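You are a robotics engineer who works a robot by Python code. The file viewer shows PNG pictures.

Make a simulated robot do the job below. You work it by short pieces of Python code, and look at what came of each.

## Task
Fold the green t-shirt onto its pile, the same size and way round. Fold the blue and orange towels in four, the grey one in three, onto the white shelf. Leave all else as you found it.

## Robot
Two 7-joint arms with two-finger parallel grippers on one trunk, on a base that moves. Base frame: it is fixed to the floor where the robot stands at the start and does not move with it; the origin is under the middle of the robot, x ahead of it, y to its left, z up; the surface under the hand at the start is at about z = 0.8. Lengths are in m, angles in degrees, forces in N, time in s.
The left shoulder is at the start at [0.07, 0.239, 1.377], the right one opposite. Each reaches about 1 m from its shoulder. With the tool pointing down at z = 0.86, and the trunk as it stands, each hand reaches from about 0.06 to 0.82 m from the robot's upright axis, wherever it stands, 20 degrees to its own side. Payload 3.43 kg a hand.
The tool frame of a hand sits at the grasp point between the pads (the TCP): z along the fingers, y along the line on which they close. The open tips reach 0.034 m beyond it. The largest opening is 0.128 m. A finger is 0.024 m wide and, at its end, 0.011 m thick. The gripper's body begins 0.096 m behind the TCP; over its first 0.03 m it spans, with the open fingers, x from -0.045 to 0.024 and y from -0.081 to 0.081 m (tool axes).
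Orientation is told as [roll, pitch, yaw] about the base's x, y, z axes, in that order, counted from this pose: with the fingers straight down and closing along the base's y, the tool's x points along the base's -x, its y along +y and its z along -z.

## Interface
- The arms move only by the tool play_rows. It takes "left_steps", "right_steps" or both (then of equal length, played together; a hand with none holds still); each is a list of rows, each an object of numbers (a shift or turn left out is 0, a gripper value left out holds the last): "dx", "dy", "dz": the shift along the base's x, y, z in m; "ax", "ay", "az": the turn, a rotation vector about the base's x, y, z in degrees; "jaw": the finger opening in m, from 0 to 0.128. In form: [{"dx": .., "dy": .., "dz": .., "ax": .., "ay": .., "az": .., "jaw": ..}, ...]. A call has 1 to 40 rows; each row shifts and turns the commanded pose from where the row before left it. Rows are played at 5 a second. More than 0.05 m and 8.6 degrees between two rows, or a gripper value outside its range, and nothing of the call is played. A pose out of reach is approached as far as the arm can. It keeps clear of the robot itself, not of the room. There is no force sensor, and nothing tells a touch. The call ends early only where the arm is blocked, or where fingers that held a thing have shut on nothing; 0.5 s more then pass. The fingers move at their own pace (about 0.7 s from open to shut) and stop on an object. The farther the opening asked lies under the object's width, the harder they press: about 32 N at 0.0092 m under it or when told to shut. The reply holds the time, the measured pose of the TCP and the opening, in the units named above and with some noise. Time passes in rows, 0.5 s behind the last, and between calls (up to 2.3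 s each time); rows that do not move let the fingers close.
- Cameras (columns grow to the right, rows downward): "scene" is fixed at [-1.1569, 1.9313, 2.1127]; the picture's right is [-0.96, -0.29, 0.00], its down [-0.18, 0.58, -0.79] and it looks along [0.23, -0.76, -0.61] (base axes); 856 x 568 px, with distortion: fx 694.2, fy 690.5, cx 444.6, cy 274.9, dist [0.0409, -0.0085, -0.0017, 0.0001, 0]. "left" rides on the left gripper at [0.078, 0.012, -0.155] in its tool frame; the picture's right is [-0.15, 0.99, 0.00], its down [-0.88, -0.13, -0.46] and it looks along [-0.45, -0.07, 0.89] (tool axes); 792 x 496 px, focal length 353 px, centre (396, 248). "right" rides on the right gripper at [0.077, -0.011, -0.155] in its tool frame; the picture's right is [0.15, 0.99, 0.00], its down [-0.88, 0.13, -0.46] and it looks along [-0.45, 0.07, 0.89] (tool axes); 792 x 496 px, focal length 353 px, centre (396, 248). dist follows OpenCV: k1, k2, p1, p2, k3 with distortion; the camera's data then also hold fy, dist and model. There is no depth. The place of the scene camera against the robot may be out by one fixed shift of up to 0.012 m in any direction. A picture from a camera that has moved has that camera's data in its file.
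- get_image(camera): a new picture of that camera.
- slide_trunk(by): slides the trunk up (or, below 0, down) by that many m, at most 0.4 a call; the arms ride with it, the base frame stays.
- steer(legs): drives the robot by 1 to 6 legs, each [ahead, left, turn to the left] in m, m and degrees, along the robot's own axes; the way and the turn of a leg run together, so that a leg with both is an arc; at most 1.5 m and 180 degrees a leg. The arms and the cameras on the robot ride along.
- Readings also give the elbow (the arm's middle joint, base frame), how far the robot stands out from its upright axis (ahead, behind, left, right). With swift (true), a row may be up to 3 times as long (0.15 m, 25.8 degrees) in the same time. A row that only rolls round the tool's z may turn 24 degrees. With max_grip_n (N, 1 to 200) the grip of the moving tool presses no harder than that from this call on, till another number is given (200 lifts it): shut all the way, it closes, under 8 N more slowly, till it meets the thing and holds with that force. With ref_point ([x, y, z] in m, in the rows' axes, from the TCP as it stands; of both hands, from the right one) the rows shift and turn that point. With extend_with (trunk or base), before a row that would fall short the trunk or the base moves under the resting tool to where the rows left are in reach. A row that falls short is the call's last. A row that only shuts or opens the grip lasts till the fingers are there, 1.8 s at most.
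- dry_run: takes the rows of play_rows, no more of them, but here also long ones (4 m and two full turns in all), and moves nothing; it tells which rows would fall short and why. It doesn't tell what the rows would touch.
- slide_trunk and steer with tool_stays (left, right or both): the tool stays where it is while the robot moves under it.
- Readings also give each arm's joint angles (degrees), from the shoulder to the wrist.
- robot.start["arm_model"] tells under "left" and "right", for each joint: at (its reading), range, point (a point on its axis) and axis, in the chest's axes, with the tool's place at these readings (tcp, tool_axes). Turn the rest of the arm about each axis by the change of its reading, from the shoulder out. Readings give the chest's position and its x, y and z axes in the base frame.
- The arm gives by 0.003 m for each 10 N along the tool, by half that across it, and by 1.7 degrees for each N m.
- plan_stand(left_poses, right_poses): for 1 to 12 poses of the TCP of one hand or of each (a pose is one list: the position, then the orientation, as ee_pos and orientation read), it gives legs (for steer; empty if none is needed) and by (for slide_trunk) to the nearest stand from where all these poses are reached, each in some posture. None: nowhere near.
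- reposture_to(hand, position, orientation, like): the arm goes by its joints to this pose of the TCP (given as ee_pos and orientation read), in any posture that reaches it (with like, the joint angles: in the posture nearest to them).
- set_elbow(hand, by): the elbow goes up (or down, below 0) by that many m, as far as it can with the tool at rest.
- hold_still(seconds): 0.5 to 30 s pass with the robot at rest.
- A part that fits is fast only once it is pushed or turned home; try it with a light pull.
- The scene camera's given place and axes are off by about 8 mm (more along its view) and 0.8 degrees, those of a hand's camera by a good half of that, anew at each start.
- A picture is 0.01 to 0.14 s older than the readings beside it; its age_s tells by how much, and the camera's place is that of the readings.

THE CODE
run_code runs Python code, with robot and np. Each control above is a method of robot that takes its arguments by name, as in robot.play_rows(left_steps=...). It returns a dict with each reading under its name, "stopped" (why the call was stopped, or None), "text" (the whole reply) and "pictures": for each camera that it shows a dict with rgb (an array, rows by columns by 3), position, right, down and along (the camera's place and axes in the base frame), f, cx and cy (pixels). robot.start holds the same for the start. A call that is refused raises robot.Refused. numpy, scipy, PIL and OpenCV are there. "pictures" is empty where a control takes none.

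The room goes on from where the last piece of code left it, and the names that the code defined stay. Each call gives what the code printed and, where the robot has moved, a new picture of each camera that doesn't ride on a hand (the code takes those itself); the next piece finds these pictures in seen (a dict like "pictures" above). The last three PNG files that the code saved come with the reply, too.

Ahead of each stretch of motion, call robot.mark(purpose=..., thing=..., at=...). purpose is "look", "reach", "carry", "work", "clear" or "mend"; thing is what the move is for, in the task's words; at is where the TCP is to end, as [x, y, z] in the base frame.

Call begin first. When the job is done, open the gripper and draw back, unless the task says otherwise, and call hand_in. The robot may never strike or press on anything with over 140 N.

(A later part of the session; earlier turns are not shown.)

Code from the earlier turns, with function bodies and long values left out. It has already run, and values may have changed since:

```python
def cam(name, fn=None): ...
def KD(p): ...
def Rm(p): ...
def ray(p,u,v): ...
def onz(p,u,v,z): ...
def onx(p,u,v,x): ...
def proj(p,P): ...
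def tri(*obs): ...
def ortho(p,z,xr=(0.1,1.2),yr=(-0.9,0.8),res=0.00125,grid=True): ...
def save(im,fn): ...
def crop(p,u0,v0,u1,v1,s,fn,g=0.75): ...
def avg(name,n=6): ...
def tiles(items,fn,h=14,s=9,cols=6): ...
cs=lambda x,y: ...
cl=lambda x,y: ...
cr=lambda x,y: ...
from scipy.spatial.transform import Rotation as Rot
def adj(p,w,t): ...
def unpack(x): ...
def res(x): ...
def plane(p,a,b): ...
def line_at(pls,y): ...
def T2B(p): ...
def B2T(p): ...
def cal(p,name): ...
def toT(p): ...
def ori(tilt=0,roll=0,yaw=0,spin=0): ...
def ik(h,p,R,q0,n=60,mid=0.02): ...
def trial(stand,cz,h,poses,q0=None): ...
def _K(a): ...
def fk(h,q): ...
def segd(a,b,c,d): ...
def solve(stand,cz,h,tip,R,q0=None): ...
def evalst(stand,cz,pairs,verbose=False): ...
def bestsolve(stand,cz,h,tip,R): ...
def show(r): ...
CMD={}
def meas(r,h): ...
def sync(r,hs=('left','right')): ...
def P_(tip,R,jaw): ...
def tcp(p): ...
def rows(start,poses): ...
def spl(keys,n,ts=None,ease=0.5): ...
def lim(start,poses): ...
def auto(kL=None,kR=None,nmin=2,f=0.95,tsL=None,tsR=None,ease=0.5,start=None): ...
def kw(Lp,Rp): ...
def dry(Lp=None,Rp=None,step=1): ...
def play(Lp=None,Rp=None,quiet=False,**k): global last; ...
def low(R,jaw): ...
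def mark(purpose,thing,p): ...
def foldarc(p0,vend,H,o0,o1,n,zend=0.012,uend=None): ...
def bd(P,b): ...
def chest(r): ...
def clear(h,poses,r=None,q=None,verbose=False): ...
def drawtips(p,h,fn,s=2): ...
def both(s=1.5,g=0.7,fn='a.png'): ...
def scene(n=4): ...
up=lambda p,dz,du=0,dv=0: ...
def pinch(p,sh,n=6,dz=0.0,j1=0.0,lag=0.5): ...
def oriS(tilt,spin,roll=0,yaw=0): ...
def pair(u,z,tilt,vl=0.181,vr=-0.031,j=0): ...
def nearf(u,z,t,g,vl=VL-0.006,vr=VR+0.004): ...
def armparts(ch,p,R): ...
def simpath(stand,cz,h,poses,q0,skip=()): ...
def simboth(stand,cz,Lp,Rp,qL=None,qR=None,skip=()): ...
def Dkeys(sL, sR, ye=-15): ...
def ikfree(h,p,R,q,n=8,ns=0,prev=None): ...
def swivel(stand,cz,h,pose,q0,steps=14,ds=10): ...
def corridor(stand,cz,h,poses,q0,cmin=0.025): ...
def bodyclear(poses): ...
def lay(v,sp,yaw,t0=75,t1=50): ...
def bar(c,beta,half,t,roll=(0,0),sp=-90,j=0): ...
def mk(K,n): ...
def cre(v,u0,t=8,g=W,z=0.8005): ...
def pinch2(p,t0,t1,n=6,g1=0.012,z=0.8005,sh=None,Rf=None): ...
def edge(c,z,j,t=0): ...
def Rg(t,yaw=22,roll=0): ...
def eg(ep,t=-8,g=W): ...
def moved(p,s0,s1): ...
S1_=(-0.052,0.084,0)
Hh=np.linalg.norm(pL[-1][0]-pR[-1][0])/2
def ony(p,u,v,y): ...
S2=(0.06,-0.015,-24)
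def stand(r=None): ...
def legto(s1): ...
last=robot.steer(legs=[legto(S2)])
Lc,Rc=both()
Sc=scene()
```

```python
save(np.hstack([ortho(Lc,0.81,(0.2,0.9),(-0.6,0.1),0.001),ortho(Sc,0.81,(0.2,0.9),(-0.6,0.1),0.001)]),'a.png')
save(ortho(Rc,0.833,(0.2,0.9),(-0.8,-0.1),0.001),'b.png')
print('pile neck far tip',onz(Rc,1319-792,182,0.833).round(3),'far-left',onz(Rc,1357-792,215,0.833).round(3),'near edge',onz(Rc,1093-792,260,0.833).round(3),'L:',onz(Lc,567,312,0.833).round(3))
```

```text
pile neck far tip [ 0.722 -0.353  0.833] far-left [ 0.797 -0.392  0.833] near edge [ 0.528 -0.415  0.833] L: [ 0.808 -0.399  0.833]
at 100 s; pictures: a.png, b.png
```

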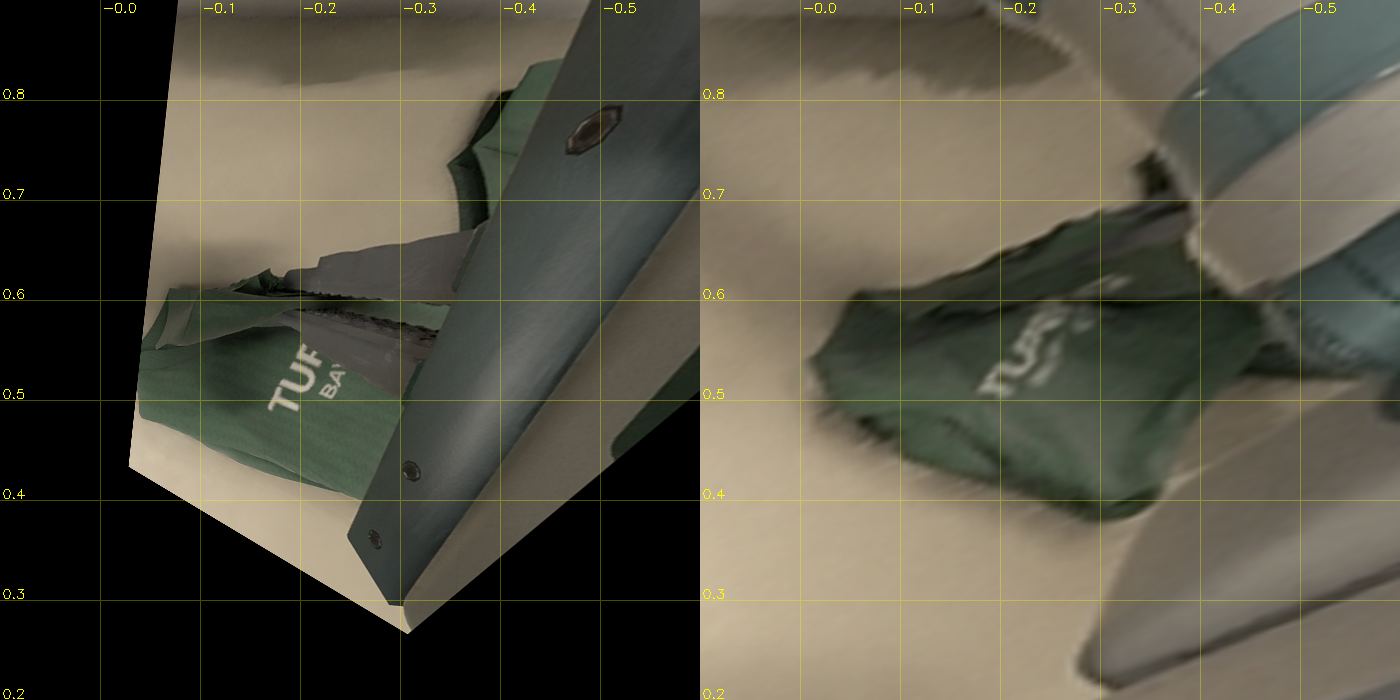

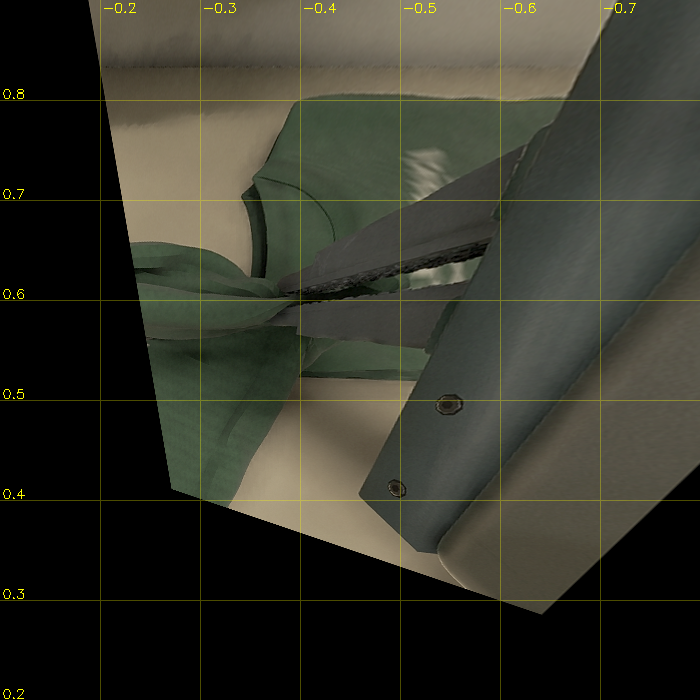

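```python
def DD(c,t,yl,yr,beta=90):
    d=Hh*np.array([np.cos(np.radians(beta)),np.sin(np.radians(beta)),0])
    return [P_(np.array(c)+d,ori(t,0,yl,-90),0),P_(np.array(c)-d,ori(t,0,yr,-90),0)]
def DR(c,t,rl,rr,beta=90): return bar(c,beta,Hh,t,(rl,rr))
Kc=[DD([0.54,-0.28,0.96],48,-12,-18),DD([0.515,-0.38,0.985],60,-18,-25),DD([0.52,-0.50,0.98],62,-18,-28),DD([0.55,-0.56,0.965],60,-18,-28),DD([0.63,-0.56,0.925],50,-16,-26),DD([0.70,-0.556,0.885],40,-14,-24),DD([0.776,-0.556,0.857],32,-12,-22)]
st=stand()
print('L',corridor(st,1.206,'left',[k[0] for k in Kc],last['left_joint angles'],0.03));print('R',corridor(st,1.206,'right',[k[1] for k in Kc],last['right_joint angles'],0.03))
Lp,Rp=auto([k[0] for k in Kc],[k[1] for k in Kc],nmin=20)
a,b,d=simboth(st,1.206,Lp,Rp);print(len(Lp),a[0],a[1],b[0],b[1],d)
for i in range(0,len(Lp),2): print(i,Rp[i][0].round(2),a[2][i][1].round(2),b[2][i][1].round(2),b[2][i][2].round(2),b[3][i].round())
r=dry(Lp,Rp)
```

```text
L ['1.32-1.47', '1.27-1.39', '0.90-1.31', '0.94-1.24', '0.95-1.30', '0.98-1.27', '1.06-1.20']
R ['0.94-1.40', "X((-2, 5, 0.011, 'dtow'))", "X((0, 5, 0.08, 'dtow'))", '0.88-1.00', '0.90-1.03', '0.95-1.08', '1.01-1.09']
21 (2, 6, 2) (-0.044, 'upper', 'white', 3) (-12, 5, 9) (-0.02, 'upper', 'dark', 11) 0.141
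0 [ 0.57 -0.35  0.9 ] [0.63 0.15 1.11] [ 0.27 -0.58  1.06] [ 0.44 -0.31  1.13] [  66.   31.  -73.  123. -135.   99.  -31.]
2 [ 0.56 -0.35  0.92] [0.64 0.11 1.15] [ 0.25 -0.6   1.07] [ 0.41 -0.31  1.14] [  66.   34.  -73.  130. -140.   98.  -22.]
4 [ 0.55 -0.37  0.95] [0.63 0.05 1.22] [ 0.23 -0.61  1.07] [ 0.37 -0.31  1.14] [  66.   38.  -74.  137. -148.   99.  -13.]
6 [ 0.53 -0.41  0.97] [ 0.58 -0.04  1.27] [ 0.19 -0.64  1.07] [ 0.33 -0.33  1.13] [  64.   44.  -76.  142. -159.   99.   -8.]
8 [ 0.52 -0.5   0.98] [ 0.55 -0.09  1.27] [ 0.11 -0.67  1.1 ] [ 0.3  -0.4   1.12] [  64.   56.  -78.  142. -162.   89.   -7.]
10 [ 0.52 -0.58  0.98] [ 0.52 -0.13  1.27] [ 0.04 -0.68  1.11] [ 0.31 -0.47  1.11] [  61.   65.  -74.  134. -162.   74.  -10.]
12 [ 0.55 -0.66  0.97] [ 0.51 -0.14  1.24] [ 0.03 -0.68  1.12] [ 0.34 -0.55  1.1 ] [  60.   66.  -71.  121. -160.   61.  -17.]
14 [ 0.62 -0.66  0.93] [ 0.54 -0.11  1.22] [ 0.11 -0.67  1.11] [ 0.43 -0.56  1.1 ] [  65.   56.  -73.  106. -148.   60.  -28.]
16 [ 0.68 -0.65  0.89] [ 0.55 -0.09  1.19] [ 0.18 -0.65  1.11] [ 0.52 -0.58  1.09] [  70.   46.  -76.   88. -135.   59.  -39.]
18 [ 0.73 -0.65  0.87] [ 0.55 -0.09  1.16] [ 0.25 -0.61  1.11] [ 0.59 -0.59  1.09] [  73.   36.  -78.   70. -125.   58.  -51.]
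20 [ 0.78 -0.65  0.86] [ 0.53 -0.11  1.15] [ 0.31 -0.57  1.12] [ 0.64 -0.6   1.09] [  76.   27.  -79.   52. -117.   57.  -63.]
right hand would fall short: row 8 (row 8: joint 4 at its end (1 is at the shoulder); short by 0.043 m and 5.0 degrees; another posture of the arm reaches the last pose; with extend_with the robot looks for a place from which the rows are in reach)
at 100 s; pictures: scene
```

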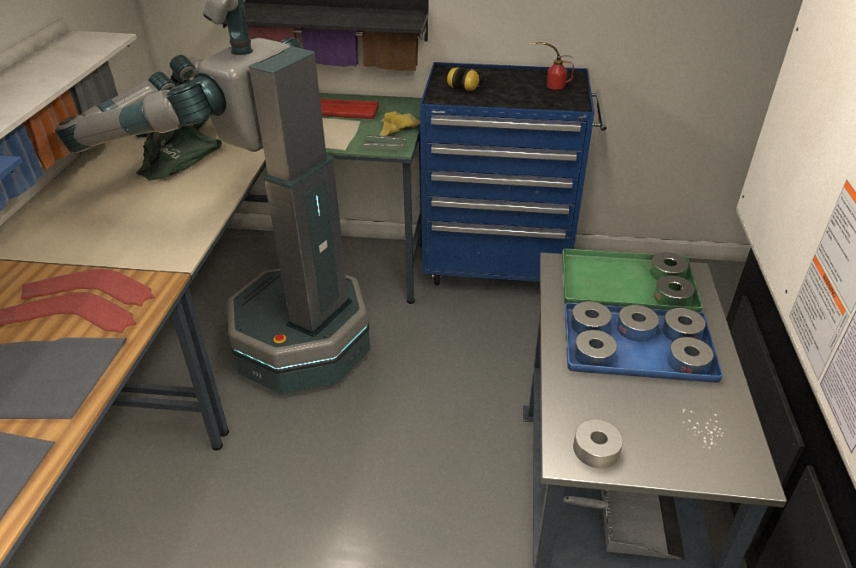

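```python
Kc=[DD([0.565,-0.35,0.905],35,-10,-20,86),DD([0.555,-0.46,0.925],44,-15,-32,84),DD([0.565,-0.555,0.93],45,-15,-35,86),DD([0.63,-0.57,0.91],42,-15,-32),DD([0.70,-0.562,0.885],37,-14,-28),DD([0.776,-0.556,0.857],32,-12,-22)]
print('L',corridor(st,1.206,'left',[k[0] for k in Kc],last['left_joint angles'],0.03));print('R',corridor(st,1.206,'right',[k[1] for k in Kc],last['right_joint angles'],0.03))
Lp,Rp=auto([k[0] for k in Kc],[k[1] for k in Kc],nmin=22,ease=0.3)
a,b,d=simboth(st,1.206,Lp,Rp);print(len(Lp),a[0],a[1],b[0],b[1],d)
for i in range(0,len(Lp),2): print(i,Rp[i][0].round(2),a[2][i][1].round(2),a[3][i].round(),b[2][i][1].round(2),b[2][i][2].round(2),b[3][i].round())
out,_=swivel(st,1.206,'right',Kc[2][1],b[3][12],steps=14,ds=7)
for r in out[:12]: print('  ',r[0],r[1:5],r[5].round())
r=dry(Lp,Rp)
```

```text
L ['1.10-1.44', '1.09-1.38', '0.97-1.30', '0.99-1.27', '1.01-1.26', '1.06-1.20']
R ['0.91-1.34', '0.92-1.02', '0.92-1.02', '0.93-1.06', '0.95-1.08', '1.01-1.11']
22 (7, 6, 0) (-0.003, 'upper', 'white', 6) (17, 6, 0) (-0.01, 'upper', 'dark', 12) 0.126
0 [ 0.57 -0.36  0.89] [0.63 0.14 1.1 ] [  75.   22.  -87.  127.   52. -108.   29.] [ 0.26 -0.59  1.06] [ 0.45 -0.32  1.13] [  65.   32.  -72.  122. -134.   98.  -32.]
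2 [ 0.56 -0.39  0.9 ] [0.63 0.09 1.12] [  78.   16.  -91.  123.   50. -108.   28.] [ 0.23 -0.61  1.06] [ 0.43 -0.35  1.13] [  65.   37.  -71.  123. -135.   94.  -27.]
4 [ 0.56 -0.43  0.9 ] [0.62 0.04 1.14] [  81.   10.  -94.  118.   49. -107.   27.] [ 0.19 -0.63  1.07] [ 0.42 -0.39  1.13] [  64.   43.  -71.  125. -137.   90.  -22.]
6 [ 0.55 -0.48  0.91] [ 0.6  -0.    1.16] [  83.    4.  -98.  113.   46. -105.   27.] [ 0.16 -0.65  1.08] [ 0.4  -0.41  1.12] [  63.   48.  -71.  126. -142.   88.  -17.]
8 [ 0.55 -0.54  0.92] [ 0.58 -0.04  1.17] [  85.   -2.  -99.  105.   44. -103.   25.] [ 0.13 -0.66  1.09] [ 0.39 -0.45  1.12] [  63.   53.  -71.  125. -147.   86.  -15.]
10 [ 0.55 -0.61  0.93] [ 0.56 -0.09  1.17] [ 86.  -9. -99.  93.  44. -99.  21.] [ 0.1  -0.67  1.1 ] [ 0.39 -0.5   1.12] [  63.   57.  -70.  120. -146.   79.  -18.]
12 [ 0.56 -0.65  0.93] [ 0.54 -0.11  1.17] [ 86. -13. -99.  83.  44. -95.  17.] [ 0.09 -0.68  1.11] [ 0.4  -0.55  1.12] [  64.   58.  -70.  113. -144.   74.  -22.]
14 [ 0.62 -0.67  0.91] [ 0.54 -0.1   1.16] [ 84. -12. -98.  74.  45. -87.  10.] [ 0.14 -0.66  1.1 ] [ 0.46 -0.57  1.11] [  67.   52.  -71.  100. -140.   69.  -30.]
16 [ 0.67 -0.66  0.9 ] [ 0.55 -0.09  1.15] [ 83. -10. -97.  66.  47. -82.   2.] [ 0.19 -0.65  1.1 ] [ 0.52 -0.58  1.11] [  70.   45.  -73.   88. -134.   66.  -37.]
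18 [ 0.72 -0.66  0.88] [ 0.55 -0.09  1.14] [ 81. -10. -95.  57.  49. -77.  -5.] [ 0.24 -0.62  1.11] [ 0.58 -0.59  1.1 ] [  72.   38.  -75.   75. -128.   63.  -46.]
20 [ 0.76 -0.66  0.86] [ 0.54 -0.1   1.13] [ 80. -12. -92.  45.  51. -73. -14.] [ 0.29 -0.59  1.11] [ 0.62 -0.6   1.09] [  74.   31.  -76.   60. -122.   59.  -57.]
   [ 0.15 -0.53  0.89] (0, 5, 0.037, 'table') [  31.   26.   -7.  114. -164.   97.  -66.]
   [ 0.14 -0.54  0.9 ] (2, 5, 0.049, 'dark') [  31.   30.  -11.  114. -162.   96.  -62.]
   [ 0.13 -0.56  0.92] (5, 5, 0.049, 'dark') [  32.   33.  -15.  114. -159.   94.  -58.]
   [ 0.12 -0.58  0.93] (7, 5, 0.049, 'dark') [  33.   37.  -18.  114. -157.   93.  -54.]
   [ 0.12 -0.59  0.95] (9, 5, 0.049, 'dark') [  35.   40.  -22.  114. -155.   91.  -50.]
   [ 0.11 -0.61  0.96] (11, 5, 0.049, 'dark') [  37.   43.  -26.  114. -153.   89.  -47.]
   [ 0.1  -0.62  0.98] (12, 5, 0.049, 'dark') [  39.   45.  -31.  114. -152.   88.  -43.]
   [ 0.1  -0.63  1.  ] (14, 5, 0.044, 'dtow') [  41.   48.  -35.  114. -150.   86.  -40.]
   [ 0.1  -0.64  1.02] (15, 5, 0.034, 'dtow') [  44.   50.  -40.  114. -149.   84.  -37.]
   [ 0.09 -0.65  1.03] (16, 5, 0.025, 'dtow') [  47.   52.  -45.  114. -148.   82.  -34.]
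   [ 0.09 -0.66  1.05] (17, 5, 0.018, 'dtow') [  50.   54.  -50.  114. -147.   80.  -31.]
   [ 0.09 -0.66  1.06] (18, 5, 0.012, 'dtow') [  53.   56.  -55.  114. -146.   79.  -29.]
every row is in reach
at 100 s; pictures: scene
```

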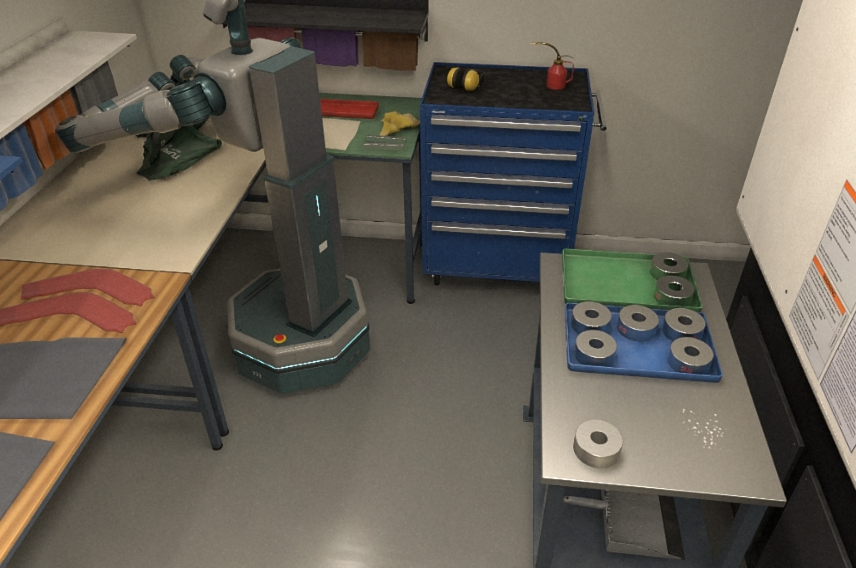

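```python
mark('carry','green t-shirt',Rp[-1])
play(Lp[:2],Rp[:2])
if last['left_elbow'][2]<1.10 and last['right_elbow'][2]<1.06:
    play(Lp[2:5],Rp[2:5])
```

```text
stopped None t 100.9
left tipT [ 0.5732 -0.1899  0.8952] ori [29.1, -2.4, -84.3] gap 0.0092 q [77.8, 18.8, -90.1, 126.5, 52.1, -108.0, 31.4] elb [0.64 0.11 1.12]
right tipT [ 0.566  -0.3762  0.8938] ori [28.5, -5.9, -87.1] gap 0.0072 q [62.5, 34.4, -68.7, 124.4, -135.2, 98.7, -30.2] elb [ 0.25 -0.6   1.05]
baseT [ 0.06  -0.018] -23.8 chest z 1.2066
 err left [0.2 0.5 0.3] [ 0.1 -0.1  0.1]
 err right [-0.4  0.5  0.4] [-0.1 -0.  -0.1]
at 101 s; pictures: scene
```

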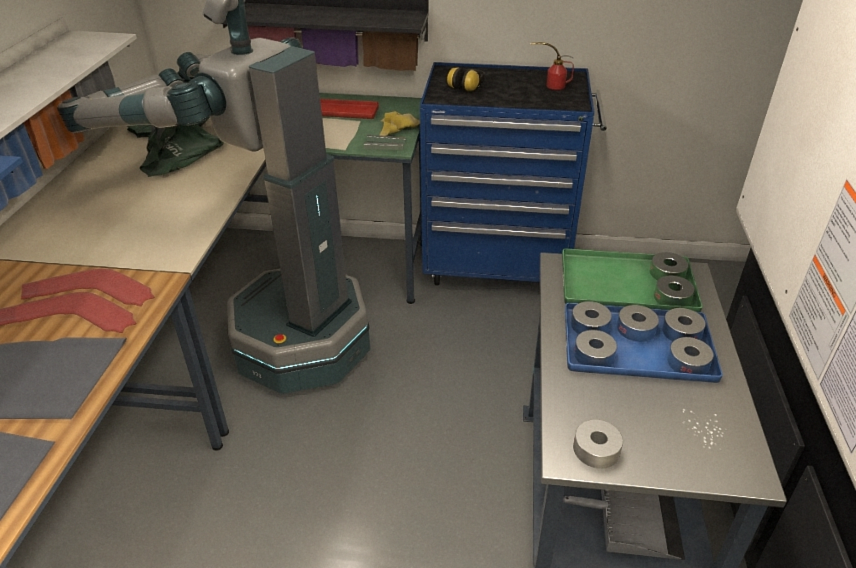

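```python
def qlow(h,z):
    out,_=swivel(stand(),last['chest position'][2],h,CMD[h],last[h+'_joint angles'],steps=14,ds=5)
    return min(out,key=lambda r:abs(r[0][2]-z))[5]
Kc=[DD([0.568,-0.33,0.898],35,-32,-20,86),DD([0.56,-0.45,0.915],43,-38,-32,84),DD([0.568,-0.555,0.925],45,-32,-35,86),DD([0.63,-0.57,0.908],42,-24,-32),DD([0.70,-0.562,0.885],37,-17,-28),DD([0.776,-0.556,0.857],32,-12,-22)]
Lp,Rp=auto([k[0] for k in Kc],[k[1] for k in Kc],nmin=22,ease=0.3)
for zl,zr in [(1.12,1.05),(1.08,0.97)]:
    a,b,d=simboth(st,1.206,Lp,Rp,qlow('left',zl),qlow('right',zr));print(len(Lp),a[0],a[1],b[0],b[1],d)
    for i in range(0,len(Lp),2): print(i,Rp[i][0].round(2),a[2][i][1].round(2),a[3][i].round(),b[2][i][1].round(2),b[3][i].round())
```

```text
22 (9, 2, 21) (-0.025, 'upper', 'white', 6) (17, 5, 7) (-0.011, 'upper', 'dark', 12) 0.165
0 [ 0.57 -0.39  0.89] [0.64 0.12 1.14] [  81.   20.  -94.  126.   52. -102.   28.] [ 0.23 -0.61  1.06] [  65.   36.  -72.  123. -135.   94.  -26.]
2 [ 0.56 -0.41  0.9 ] [0.64 0.13 1.15] [ 82.  22. -97. 128.  49. -97.  20.] [ 0.21 -0.62  1.06] [  64.   40.  -72.  125. -138.   91.  -21.]
4 [ 0.56 -0.45  0.9 ] [0.64 0.13 1.16] [ 84.  22. -99. 128.  46. -92.  14.] [ 0.19 -0.64  1.07] [  64.   44.  -73.  126. -141.   89.  -16.]
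6 [ 0.55 -0.5   0.91] [0.64 0.12 1.16] [  84.   20. -100.  127.   43.  -90.   10.] [ 0.16 -0.65  1.08] [  64.   48.  -73.  126. -145.   88.  -14.]
8 [ 0.55 -0.56  0.92] [0.63 0.07 1.16] [  84.   14. -100.  121.   39.  -88.    8.] [ 0.13 -0.66  1.09] [  64.   53.  -73.  123. -147.   84.  -14.]
10 [ 0.55 -0.62  0.92] [0.61 0.02 1.16] [ 84.   6. -99. 111.  37. -86.   6.] [ 0.1  -0.67  1.11] [  65.   57.  -72.  117. -145.   77.  -18.]
12 [ 0.57 -0.66  0.92] [ 0.58 -0.05  1.16] [ 84.  -3. -98.  98.  38. -86.   6.] [ 0.1  -0.68  1.11] [  66.   58.  -72.  111. -144.   72.  -22.]
14 [ 0.63 -0.67  0.91] [ 0.56 -0.07  1.15] [ 83.  -7. -96.  85.  40. -86.   4.] [ 0.15 -0.66  1.11] [  68.   51.  -73.   98. -139.   68.  -30.]
16 [ 0.68 -0.66  0.89] [ 0.56 -0.08  1.14] [ 81.  -8. -94.  72.  43. -82.  -1.] [ 0.2  -0.64  1.11] [  71.   44.  -75.   86. -133.   65.  -38.]
18 [ 0.72 -0.66  0.88] [ 0.55 -0.08  1.13] [ 80.  -9. -92.  60.  46. -79.  -7.] [ 0.24 -0.62  1.11] [  73.   38.  -76.   74. -127.   62.  -47.]
20 [ 0.76 -0.66  0.86] [ 0.54 -0.1   1.13] [ 79. -12. -90.  46.  48. -74. -14.] [ 0.29 -0.59  1.11] [  75.   31.  -77.   60. -121.   59.  -57.]
22 (7, 6, 0) (0.005, 'upper', 'white', 7) (12, 6, 0) (0.01, 'upper', 'dtow', 11) 0.165
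0 [ 0.57 -0.39  0.89] [0.63 0.12 1.1 ] [  74.   20.  -87.  126.   49. -108.   23.] [ 0.23 -0.57  0.99] [  53.   31.  -56.  123. -141.  103.  -37.]
2 [ 0.56 -0.41  0.9 ] [0.63 0.13 1.11] [  77.   22.  -90.  128.   47. -102.   16.] [ 0.21 -0.59  1.  ] [  52.   36.  -57.  125. -143.   99.  -30.]
4 [ 0.56 -0.45  0.9 ] [0.64 0.14 1.12] [ 78.  22. -93. 128.  44. -97.  10.] [ 0.18 -0.61  1.01] [  52.   40.  -58.  126. -145.   96.  -25.]
6 [ 0.55 -0.5   0.91] [0.63 0.12 1.13] [ 79.  21. -95. 127.  41. -94.   6.] [ 0.15 -0.63  1.03] [  53.   45.  -58.  126. -148.   93.  -22.]
8 [ 0.55 -0.56  0.92] [0.63 0.08 1.13] [ 80.  14. -96. 121.  37. -91.   4.] [ 0.12 -0.65  1.04] [  53.   50.  -59.  123. -149.   89.  -22.]
10 [ 0.55 -0.62  0.92] [0.61 0.02 1.13] [ 81.   7. -95. 111.  35. -89.   3.] [ 0.1  -0.66  1.06] [  54.   55.  -58.  117. -147.   81.  -25.]
12 [ 0.57 -0.66  0.92] [ 0.58 -0.04  1.14] [ 81.  -3. -94.  98.  36. -89.   2.] [ 0.1  -0.66  1.07] [  56.   55.  -59.  111. -145.   76.  -28.]
14 [ 0.63 -0.67  0.91] [ 0.56 -0.07  1.13] [ 80.  -7. -93.  85.  37. -88.   2.] [ 0.15 -0.65  1.07] [  60.   49.  -61.   98. -141.   72.  -36.]
16 [ 0.68 -0.66  0.89] [ 0.56 -0.08  1.13] [ 79.  -8. -91.  72.  40. -84.  -2.] [ 0.2  -0.63  1.08] [  64.   43.  -64.   86. -137.   69.  -42.]
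18 [ 0.72 -0.66  0.88] [ 0.55 -0.08  1.12] [ 78.  -9. -89.  60.  43. -80.  -8.] [ 0.24 -0.61  1.08] [  68.   36.  -66.   74. -132.   66.  -50.]
20 [ 0.76 -0.66  0.86] [ 0.54 -0.1   1.12] [ 78. -12. -87.  46.  46. -75. -15.] [ 0.29 -0.58  1.09] [  71.   30.  -69.   60. -126.   62.  -60.]
at 101 s; pictures: none, as the robot has not moved
```

```python
def qat(h,cz,z):
    out,_=swivel(stand(),cz,h,CMD[h],last[h+'_joint angles'],steps=14,ds=5)
    return min(out,key=lambda r:abs(r[0][2]-z))[5]
Kc=[DD([0.568,-0.33,0.892],38,-25,-20,86),DD([0.56,-0.45,0.905],46,-28,-32,84),DD([0.568,-0.555,0.915],47,-26,-35,86),DD([0.63,-0.57,0.902],43,-21,-32),DD([0.70,-0.562,0.882],38,-16,-28),DD([0.776,-0.556,0.857],32,-12,-22)]
Lp,Rp=auto([k[0] for k in Kc],[k[1] for k in Kc],nmin=22,ease=0.3)
for cz,zl,zr in [(1.126,1.085,1.01),(1.096,1.085,1.0)]:
    a,b,d=simboth(st,cz,Lp,Rp,qat('left',cz,zl),qat('right',cz,zr));print(len(Lp),a[0],a[1],b[0],b[1],d)
    for i in range(0,len(Lp),3): print(i,Rp[i][0].round(2),a[2][i][1].round(2),a[3][i].round(),b[2][i][1].round(2),b[3][i].round())
```

```text
22 (9, 6, 0) (-0.005, 'upper', 'white', 6) (15, 4, 6) (-0.007, 'upper', 'dtow', 12) 0.159
0 [ 0.57 -0.38  0.89] [0.64 0.11 1.12] [  88.   20.  -88.  128.   62. -106.   29.] [ 0.25 -0.61  1.03] [  73.   36.  -69.  125. -126.   99.  -25.]
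3 [ 0.56 -0.42  0.89] [0.64 0.11 1.13] [ 91.  20. -94. 130.  55. -99.  21.] [ 0.22 -0.64  1.03] [  72.   42.  -71.  129. -133.   94.  -17.]
6 [ 0.55 -0.49  0.9 ] [0.63 0.07 1.14] [ 92.  14. -98. 126.  49. -97.  19.] [ 0.17 -0.66  1.04] [  71.   49.  -73.  129. -140.   92.  -12.]
9 [ 0.55 -0.58  0.91] [ 0.6  -0.01  1.15] [ 93.   3. -99. 114.  46. -95.  18.] [ 0.12 -0.68  1.06] [  72.   56.  -73.  124. -142.   85.  -15.]
12 [ 0.56 -0.66  0.91] [ 0.56 -0.07  1.15] [ 93.  -7. -98.  95.  47. -91.  13.] [ 0.1  -0.68  1.07] [  73.   59.  -73.  115. -139.   76.  -22.]
15 [ 0.65 -0.67  0.9 ] [ 0.56 -0.08  1.13] [ 91.  -9. -97.  78.  51. -85.   4.] [ 0.17 -0.66  1.07] [  77.   50.  -74.   96. -132.   71.  -34.]
18 [ 0.72 -0.66  0.88] [ 0.56 -0.08  1.12] [ 89.  -9. -94.  63.  54. -81.  -5.] [ 0.24 -0.63  1.07] [  79.   39.  -77.   77. -124.   67.  -46.]
21 [ 0.78 -0.65  0.86] [ 0.54 -0.1   1.1 ] [ 86. -12. -91.  43.  58. -76. -18.] [ 0.31 -0.58  1.08] [  82.   29.  -78.   56. -115.   64.  -63.]
22 (8, 6, 0) (-0.0, 'upper', 'white', 7) (14, 6, 0) (-0.009, 'upper', 'dtow', 11) 0.159
0 [ 0.57 -0.38  0.89] [0.64 0.11 1.11] [  91.   20.  -86.  128.   66. -107.   28.] [ 0.26 -0.61  1.02] [  76.   35.  -67.  125. -123.  101.  -25.]
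3 [ 0.56 -0.42  0.89] [0.64 0.11 1.13] [  94.   20.  -92.  130.   59. -100.   20.] [ 0.22 -0.64  1.02] [  75.   42.  -70.  129. -129.   96.  -17.]
6 [ 0.55 -0.49  0.9 ] [0.63 0.07 1.14] [ 96.  14. -96. 126.  53. -97.  19.] [ 0.17 -0.66  1.03] [  75.   49.  -72.  130. -136.   93.  -12.]
9 [ 0.55 -0.58  0.91] [ 0.6  -0.    1.14] [ 97.   3. -97. 114.  49. -95.  17.] [ 0.12 -0.68  1.04] [  76.   56.  -73.  125. -138.   86.  -16.]
12 [ 0.56 -0.66  0.91] [ 0.56 -0.07  1.14] [ 97.  -7. -97.  95.  50. -91.  12.] [ 0.1  -0.68  1.05] [  77.   60.  -73.  115. -136.   78.  -23.]
15 [ 0.65 -0.67  0.9 ] [ 0.56 -0.08  1.13] [ 95.  -9. -96.  78.  54. -86.   4.] [ 0.17 -0.66  1.05] [  80.   50.  -75.   96. -129.   73.  -35.]
18 [ 0.72 -0.66  0.88] [ 0.56 -0.08  1.11] [ 92.  -9. -94.  63.  57. -82.  -6.] [ 0.24 -0.63  1.06] [  82.   39.  -77.   77. -122.   69.  -47.]
21 [ 0.78 -0.65  0.86] [ 0.54 -0.1   1.09] [ 89. -12. -91.  44.  60. -77. -19.] [ 0.31 -0.58  1.06] [  84.   29.  -78.   56. -113.   66.  -63.]
at 101 s; pictures: none, as the robot has not moved
```

```python
S3=(-0.045,-0.005,-24)
Kc=[DD([0.566,-0.35,0.905],36,-12,-20,86),DD([0.558,-0.46,0.925],43,-18,-30,84),DD([0.566,-0.555,0.928],45,-20,-32,86),DD([0.62,-0.568,0.905],41,-20,-30),DD([0.668,-0.562,0.875],36,-20,-26)]
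Lp,Rp=auto([k[0] for k in Kc],[k[1] for k in Kc],nmin=18,ease=0.3)
def qat(h,st,cz,z):
    out,_=swivel(st,cz,h,CMD[h],last[h+'_joint angles'],steps=14,ds=5)
    return min(out,key=lambda r:abs(r[0][2]-z))[5]
a,b,d=simboth(S3,1.206,Lp,Rp,qat('left',S3,1.206,1.12),qat('right',S3,1.206,1.05));print(len(Lp),a[0],a[1],b[0],b[1],d)
for i in range(0,len(Lp),2): print(i,Rp[i][0].round(2),a[2][i][1].round(2),a[3][i].round(),b[2][i][1].round(2),b[3][i].round())
last=robot.steer(legs=[legto(S3)],tool_stays='both'); show(last)
for h in CMD: print(h,((meas(last,h)[0]-CMD[h][0])*1000).round(1))
sync(last)
```

```text
18 (12, 2, 17) (0.069, 'upper', 'white', 2) (21, 5, 8) (0.003, 'upper', 'dark', 13) 0.152
0 [ 0.57 -0.39  0.9 ] [0.53 0.14 1.13] [ 79.  22. -89. 110.  49. -96.  13.] [ 0.18 -0.56  1.06] [  67.   28.  -70.  103. -135.   88.  -38.]
2 [ 0.56 -0.42  0.9 ] [0.53 0.11 1.14] [ 81.  18. -92. 107.  46. -96.  12.] [ 0.16 -0.58  1.07] [  67.   32.  -70.  105. -137.   85.  -32.]
4 [ 0.56 -0.46  0.91] [0.52 0.07 1.15] [ 82.  13. -93. 103.  44. -94.  10.] [ 0.13 -0.6   1.07] [  67.   36.  -70.  106. -139.   82.  -28.]
6 [ 0.55 -0.51  0.92] [0.51 0.04 1.15] [ 83.   8. -94.  99.  41. -92.   9.] [ 0.11 -0.61  1.08] [  67.   40.  -71.  106. -142.   80.  -25.]
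8 [ 0.55 -0.57  0.93] [0.49 0.   1.15] [ 83.   2. -95.  91.  40. -90.   7.] [ 0.09 -0.63  1.09] [  68.   44.  -71.  104. -143.   77.  -25.]
10 [ 0.55 -0.63  0.93] [ 0.47 -0.04  1.15] [ 83.  -4. -95.  80.  39. -86.   3.] [ 0.07 -0.64  1.1 ] [  69.   47.  -72.   97. -142.   70.  -29.]
12 [ 0.57 -0.66  0.93] [ 0.45 -0.07  1.15] [ 82.  -8. -94.  72.  39. -83.  -0.] [ 0.08 -0.64  1.11] [  70.   46.  -72.   91. -140.   66.  -33.]
14 [ 0.62 -0.67  0.91] [ 0.45 -0.07  1.14] [ 81.  -9. -92.  60.  42. -76.  -9.] [ 0.13 -0.61  1.11] [  72.   39.  -74.   76. -134.   61.  -42.]
16 [ 0.65 -0.66  0.89] [ 0.44 -0.08  1.13] [ 79. -11. -90.  50.  45. -71. -17.] [ 0.17 -0.58  1.11] [  74.   32.  -76.   63. -127.   58.  -51.]
stopped None t 104.4
left tipT [ 0.5712 -0.1894  0.8956] ori [29.1, -2.4, -84.6] gap 0.0092 q [79.5, 24.1, -88.7, 113.1, 51.1, -97.1, 15.8] elb [0.54 0.16 1.13]
right tipT [ 0.5644 -0.3755  0.8942] ori [28.6, -5.8, -87.1] gap 0.0072 q [66.7, 26.8, -69.1, 104.1, -134.8, 91.0, -39.7] elb [ 0.19 -0.55  1.06]
baseT [-0.045 -0.001] -24.1 chest z 1.2066
left [-1.8  1.   0.7]
right [-2.   1.2  0.8]
at 104 s; pictures: scene
```

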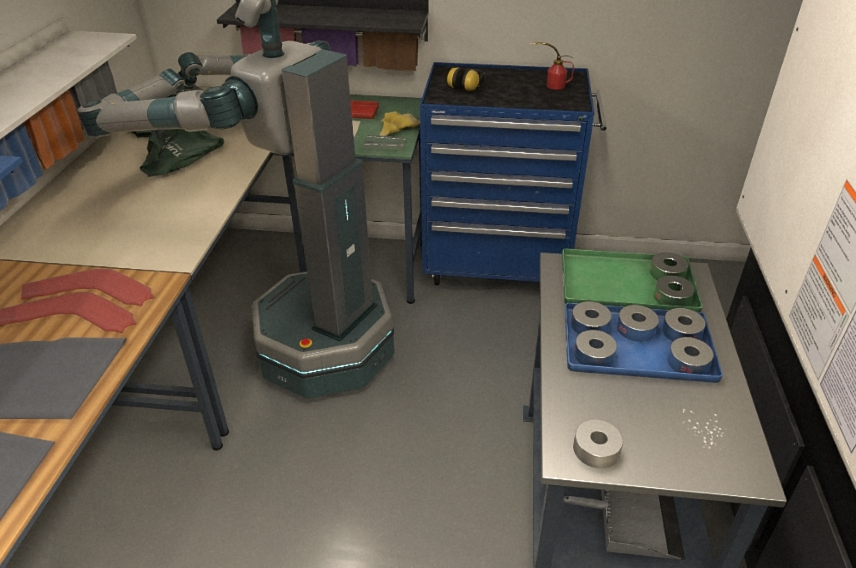

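```python
st=stand()
Kc=[DD([0.555,-0.33,0.935],42,-12,-20,88),DD([0.535,-0.44,0.965],53,-18,-30,88),DD([0.54,-0.555,0.965],55,-20,-32,88),DD([0.61,-0.568,0.925],46,-20,-30),DD([0.668,-0.562,0.878],36,-20,-26)]
Lp,Rp=auto([k[0] for k in Kc],[k[1] for k in Kc],nmin=20,ease=0.3)
a,b,d=simboth(st,1.206,Lp,Rp,None,qat('right',st,1.206,0.98));print(len(Lp),a[0],a[1],b[0],b[1],d)
for i in range(0,len(Lp),2): print(i,Rp[i][0].round(2),a[2][i][1].round(2),a[3][i].round(),b[2][i][1].round(2),b[3][i].round())
mark('carry','green t-shirt',Rp[-1])
last=robot.set_elbow(hand='right',by=-0.08)
r=dry(Lp,Rp)
if 'every row' in r['text']:
    play(Lp[:8],Rp[:8]); Lc,Rc=both(); Sc=scene(); crop(Sc,60,60,300,240,5.5,'b.png')
```

```text
20 (11, 2, 19) (0.057, 'upper', 'white', 2) (7, 5, 8) (0.031, 'fore', 'dark', 17) 0.139
0 [ 0.56 -0.38  0.9 ] [0.53 0.15 1.15] [ 81.  23. -91. 113.  50. -96.  16.] [ 0.18 -0.52  1.  ] [  56.   23.  -54.  104. -144.   97.  -47.]
2 [ 0.56 -0.4   0.92] [0.53 0.13 1.16] [ 84.  20. -94. 114.  45. -99.  18.] [ 0.16 -0.54  1.01] [  57.   27.  -55.  109. -146.   94.  -40.]
4 [ 0.55 -0.43  0.94] [0.53 0.09 1.17] [  85.   15.  -97.  114.   41. -100.   18.] [ 0.13 -0.57  1.02] [  57.   32.  -56.  113. -149.   91.  -34.]
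6 [ 0.54 -0.48  0.95] [0.52 0.05 1.18] [  87.    9.  -99.  111.   37. -100.   19.] [ 0.1  -0.59  1.03] [  57.   37.  -57.  115. -154.   89.  -28.]
8 [ 0.53 -0.54  0.96] [0.5  0.01 1.18] [  87.    3. -100.  104.   34.  -98.   18.] [ 0.07 -0.61  1.04] [  57.   42.  -58.  115. -157.   85.  -26.]
10 [ 0.53 -0.6   0.96] [ 0.47 -0.04  1.18] [  87.   -4. -100.   92.   33.  -94.   14.] [ 0.04 -0.63  1.05] [  57.   47.  -58.  110. -156.   76.  -28.]
12 [ 0.54 -0.65  0.96] [ 0.45 -0.07  1.17] [ 86.  -9. -99.  83.  33. -90.  11.] [ 0.03 -0.64  1.07] [  58.   50.  -58.  104. -154.   69.  -31.]
14 [ 0.57 -0.66  0.95] [ 0.45 -0.07  1.16] [ 84.  -9. -97.  74.  36. -83.   4.] [ 0.07 -0.63  1.07] [  62.   45.  -60.   93. -148.   66.  -36.]
16 [ 0.62 -0.67  0.92] [ 0.45 -0.07  1.15] [ 82.  -9. -94.  62.  41. -76.  -6.] [ 0.12 -0.6   1.08] [  67.   38.  -64.   78. -140.   64.  -45.]
18 [ 0.65 -0.66  0.89] [ 0.44 -0.08  1.14] [ 80. -11. -91.  51.  46. -71. -16.] [ 0.17 -0.58  1.09] [  70.   32.  -67.   63. -132.   61.  -54.]
every row is in reach
stopped None t 108.8
left tipT [ 0.5396 -0.3231  0.964 ] ori [52.2, 0.1, -96.2] gap 0.009 q [84.8, 6.4, -96.6, 109.6, 33.1, -103.0, 16.9] elb [0.51 0.03 1.16]
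right tipT [ 0.5341 -0.5073  0.9617] ori [51.3, 0.0, -107.3] gap 0.0072 q [51.5, 36.8, -49.9, 117.8, -159.3, 91.0, -32.1] elb [ 0.09 -0.58  1.  ]
baseT [-0.045 -0.001] -24.1 chest z 1.2075
 err left [ 0.2 -0.4  0.2] [ 0.  -0.1  0.1]
 err right [-0.1 -0.5  0.1] [-0.2 -0.  -0.1]
at 111 s; pictures: scene, a.png, b.png
```

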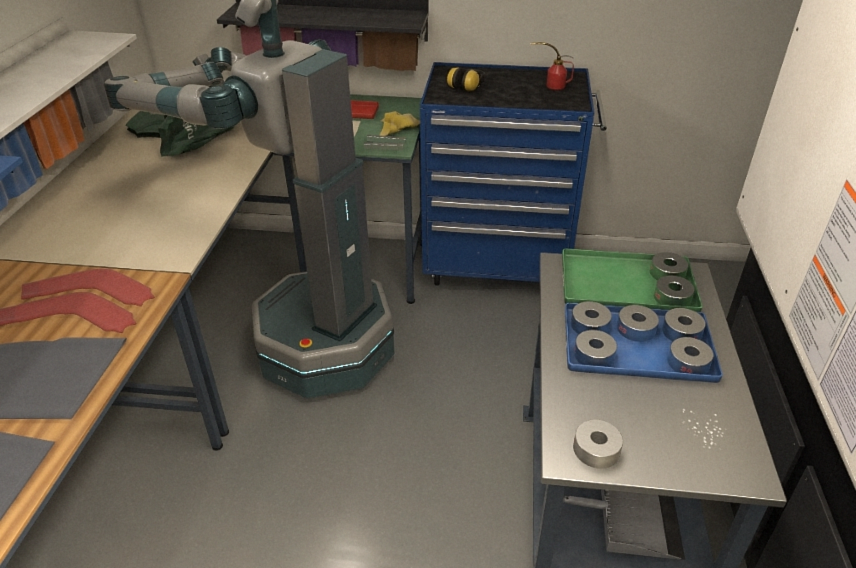

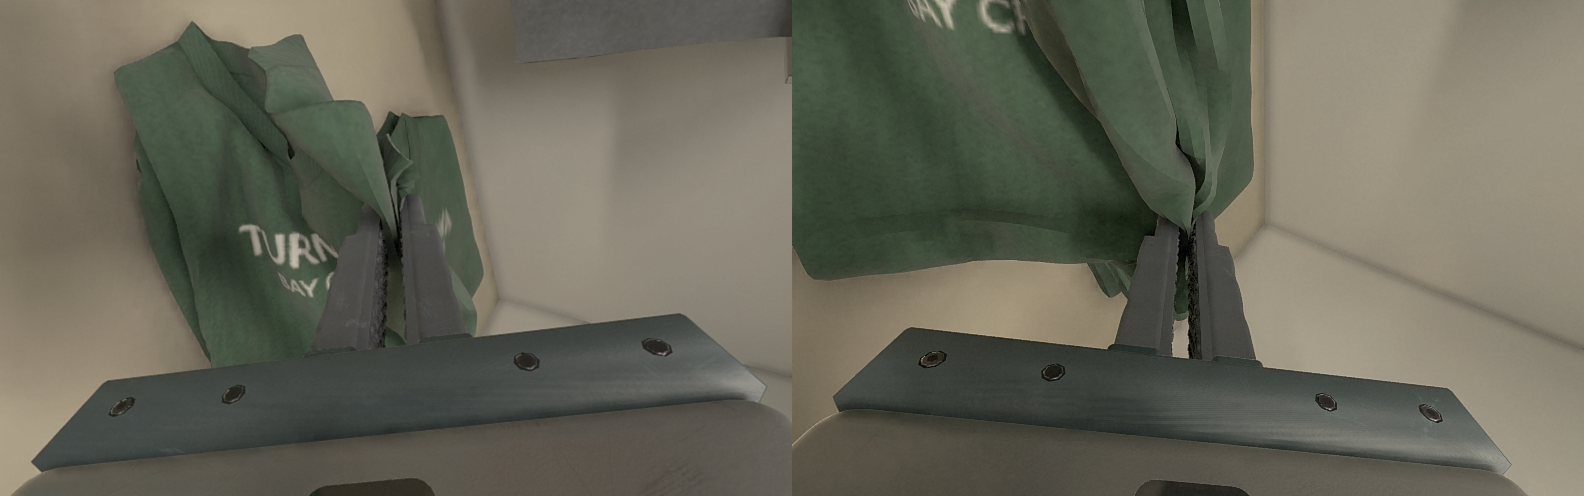

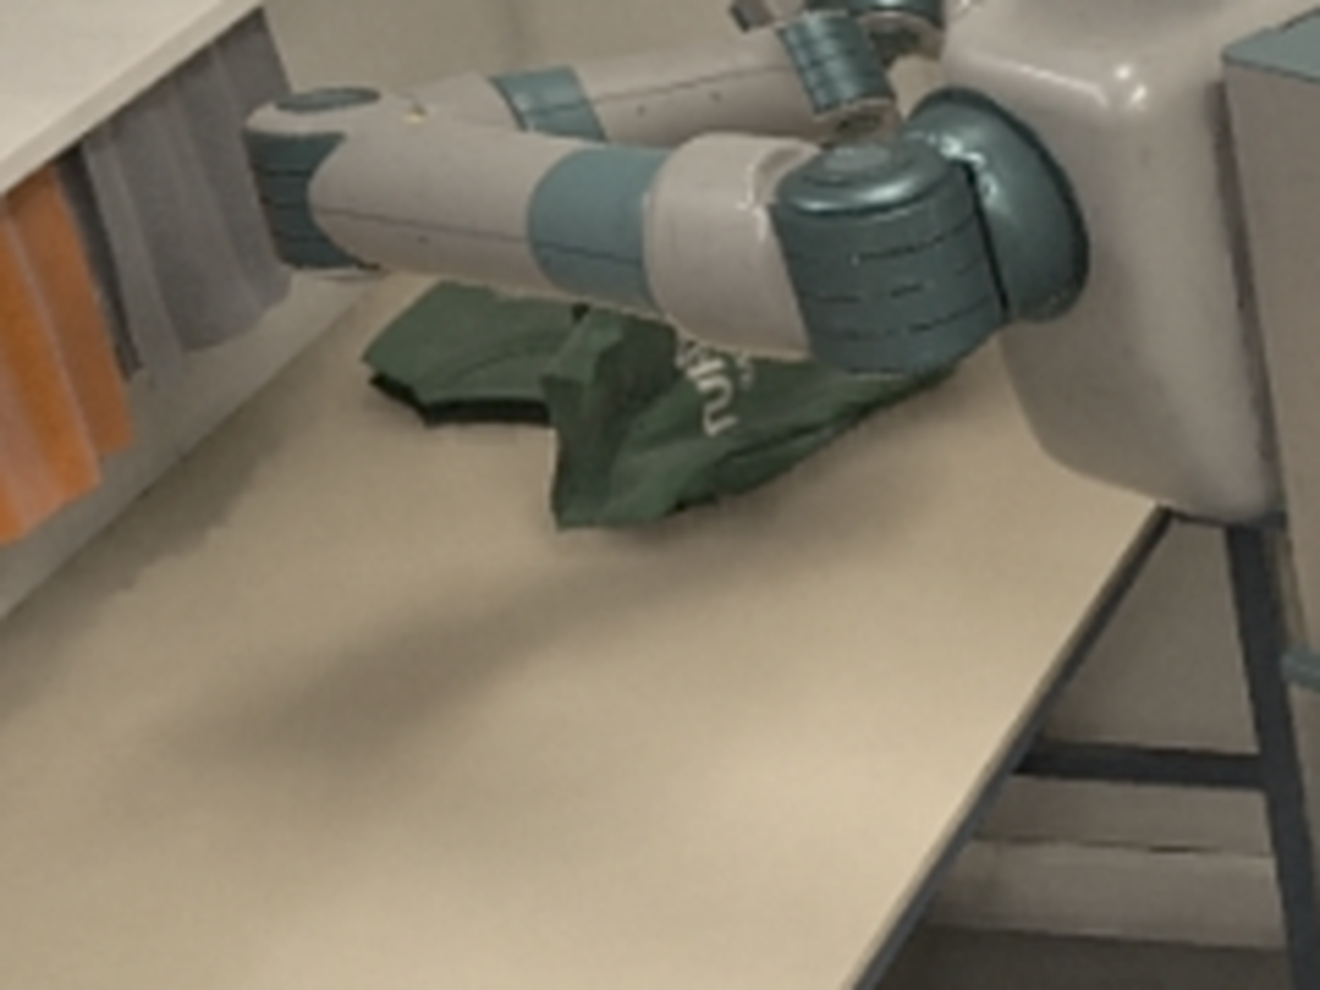

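```python
Hh=0.1
Kc=[DD([0.535,-0.50,0.968],55,-19,-32,89),DD([0.548,-0.57,0.963],54,-18,-32,90),DD([0.61,-0.572,0.925],46,-17,-29),DD([0.668,-0.565,0.882],36,-17,-25)]
ts=[0,2,3.8,5.6,7.3]
Lp,Rp=auto([k[0] for k in Kc],[k[1] for k in Kc],nmin=14,ease=0.3,tsL=ts,tsR=ts)
a,b,d=simboth(st,1.206,Lp,Rp);print(len(Lp),a[0],a[1],b[0],b[1],d)
r=dry(Lp,Rp)
if 'every row' in r['text']:
    play(Lp[:7],Rp[:7])
    if last['right_elbow'][2]<1.08: play(Lp[7:],Rp[7:])
    Lc,Rc=both(); Sc=scene(); crop(Sc,60,60,300,240,5.5,'b.png')
```

```text
14 (9, 2, 13) (0.085, 'upper', 'white', 0) (5, 5, 1) (0.025, 'fore', 'dark', 10) 0.144
every row is in reach
stopped None t 115.2
left tipT [ 0.5462 -0.469   0.964 ] ori [54.4, -0.1, -97.1] gap 0.009 q [84.7, -10.4, -96.5, 80.5, 31.7, -92.1, 9.6] elb [ 0.45 -0.08  1.16]
right tipT [ 0.5461 -0.6683  0.9643] ori [54.2, 0.1, -110.8] gap 0.0072 q [52.0, 45.9, -45.7, 102.4, -154.1, 72.1, -39.9] elb [ 0.04 -0.62  1.03]
baseT [-0.045 -0.001] -24.1 chest z 1.2057
 err left [-0.3 -0.2  0.3] [-0.2 -0.2 -0.1]
 err right [0.1 0.5 0.6] [ 0.1 -0.1  0.1]
stopped None t 117.3
left tipT [ 0.667  -0.4661  0.8825] ori [36.4, -0.2, -95.8] gap 0.009 q [80.1, -11.5, -89.2, 47.7, 45.9, -72.4, -16.3] elb [ 0.44 -0.09  1.13]
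right tipT [ 0.6678 -0.6657  0.8823] ori [36.6, -0.2, -103.9] gap 0.0072 q [65.6, 27.1, -51.9, 59.9, -137.6, 66.4, -64.8] elb [ 0.18 -0.56  1.06]
baseT [-0.045 -0.001] -24.1 chest z 1.2057
 err left [-1.  -1.1  0.5] [-0.3 -0.3  0.1]
 err right [-0.2 -0.7  0.3] [-0.4 -0.5  0. ]
at 118 s; pictures: scene, a.png, b.png
```

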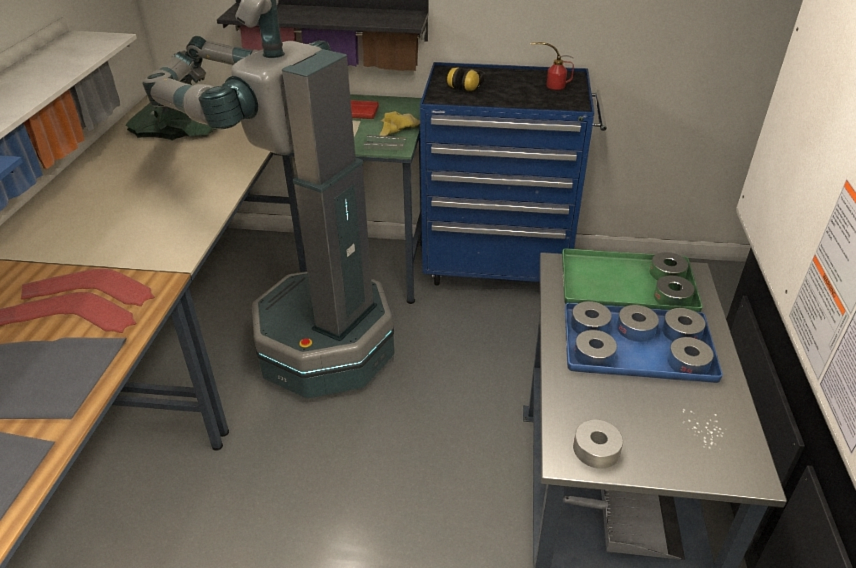

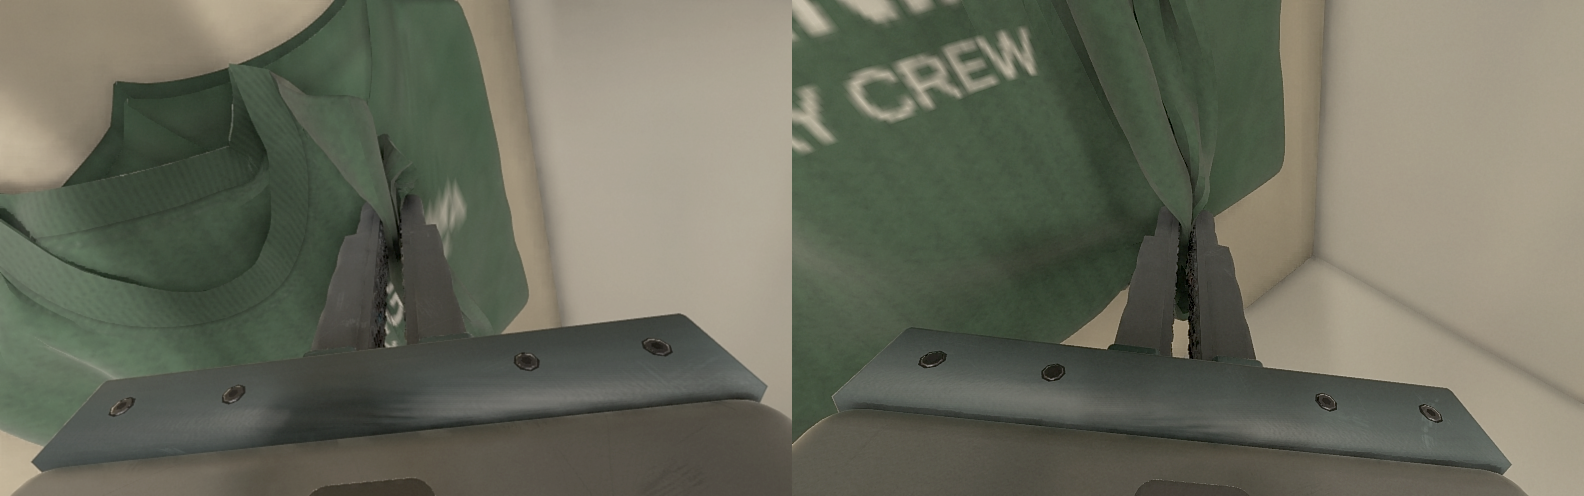

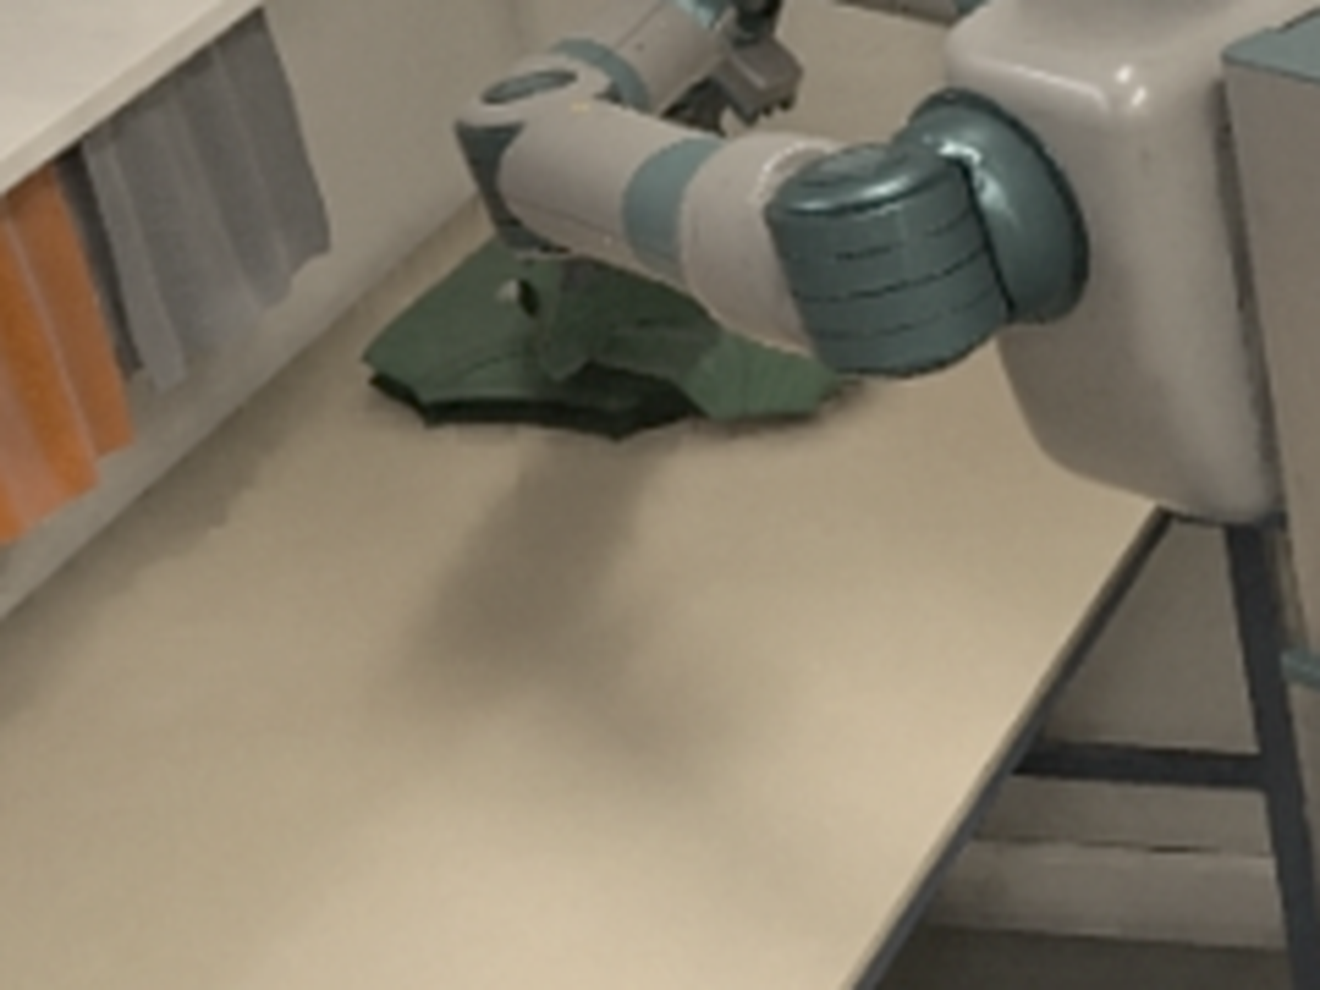

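```python
cs2=lambda x,y:((x+.5)/5.5-.5+60,(y+.5)/5.5-.5+60)
print('pile L: near neck',onz(Lc,125,98,0.833).round(3),'far right',onz(Lc,528,300,0.833).round(3),'far left',onz(Lc,458,0,0.833).round(3),'R: far right',onz(Rc,1283-792,170,0.833).round(3),onz(Rc,1225-792,208,0.833).round(3))
print('tri far right',tri((Lc,527,300),(Rc,1283-792,170)))
print('shirt far neck tip',tri((Lc,230,65),(Sc,*cs2(556,380))),'near tip',onz(Sc,*cs2(712,420),0.81).round(3),'near shoulder',onz(Sc,*cs2(820,412),0.805).round(3))
print('crease',[onz(Rc,u-792,v,z).round(3) for u,v,z in [(1120,295,0.87),(1062,340,0.85)]])
save(np.hstack([ortho(Lc,0.845,(0.35,0.9),(-0.85,-0.25),0.0008),ortho(Rc,0.845,(0.35,0.9),(-0.85,-0.25),0.0008)]),'c.png')
```

```text
pile L: near neck [ 0.595 -0.361  0.833] far right [ 0.804 -0.713  0.833] far left [ 0.805 -0.395  0.833] R: far right [ 0.8   -0.711  0.833] [ 0.731 -0.712  0.833]
tri far right (array([ 0.8027, -0.7132,  0.8316]), [0.0007, 0.0007])
shirt far neck tip (array([ 0.6431, -0.3676,  0.8374]), [0.0004, 0.0004]) near tip [ 0.534 -0.372  0.81 ] near shoulder [ 0.465 -0.405  0.805]
crease [array([ 0.617, -0.693,  0.87 ]), array([ 0.574, -0.718,  0.85 ])]
at 118 s; pictures: c.png
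```

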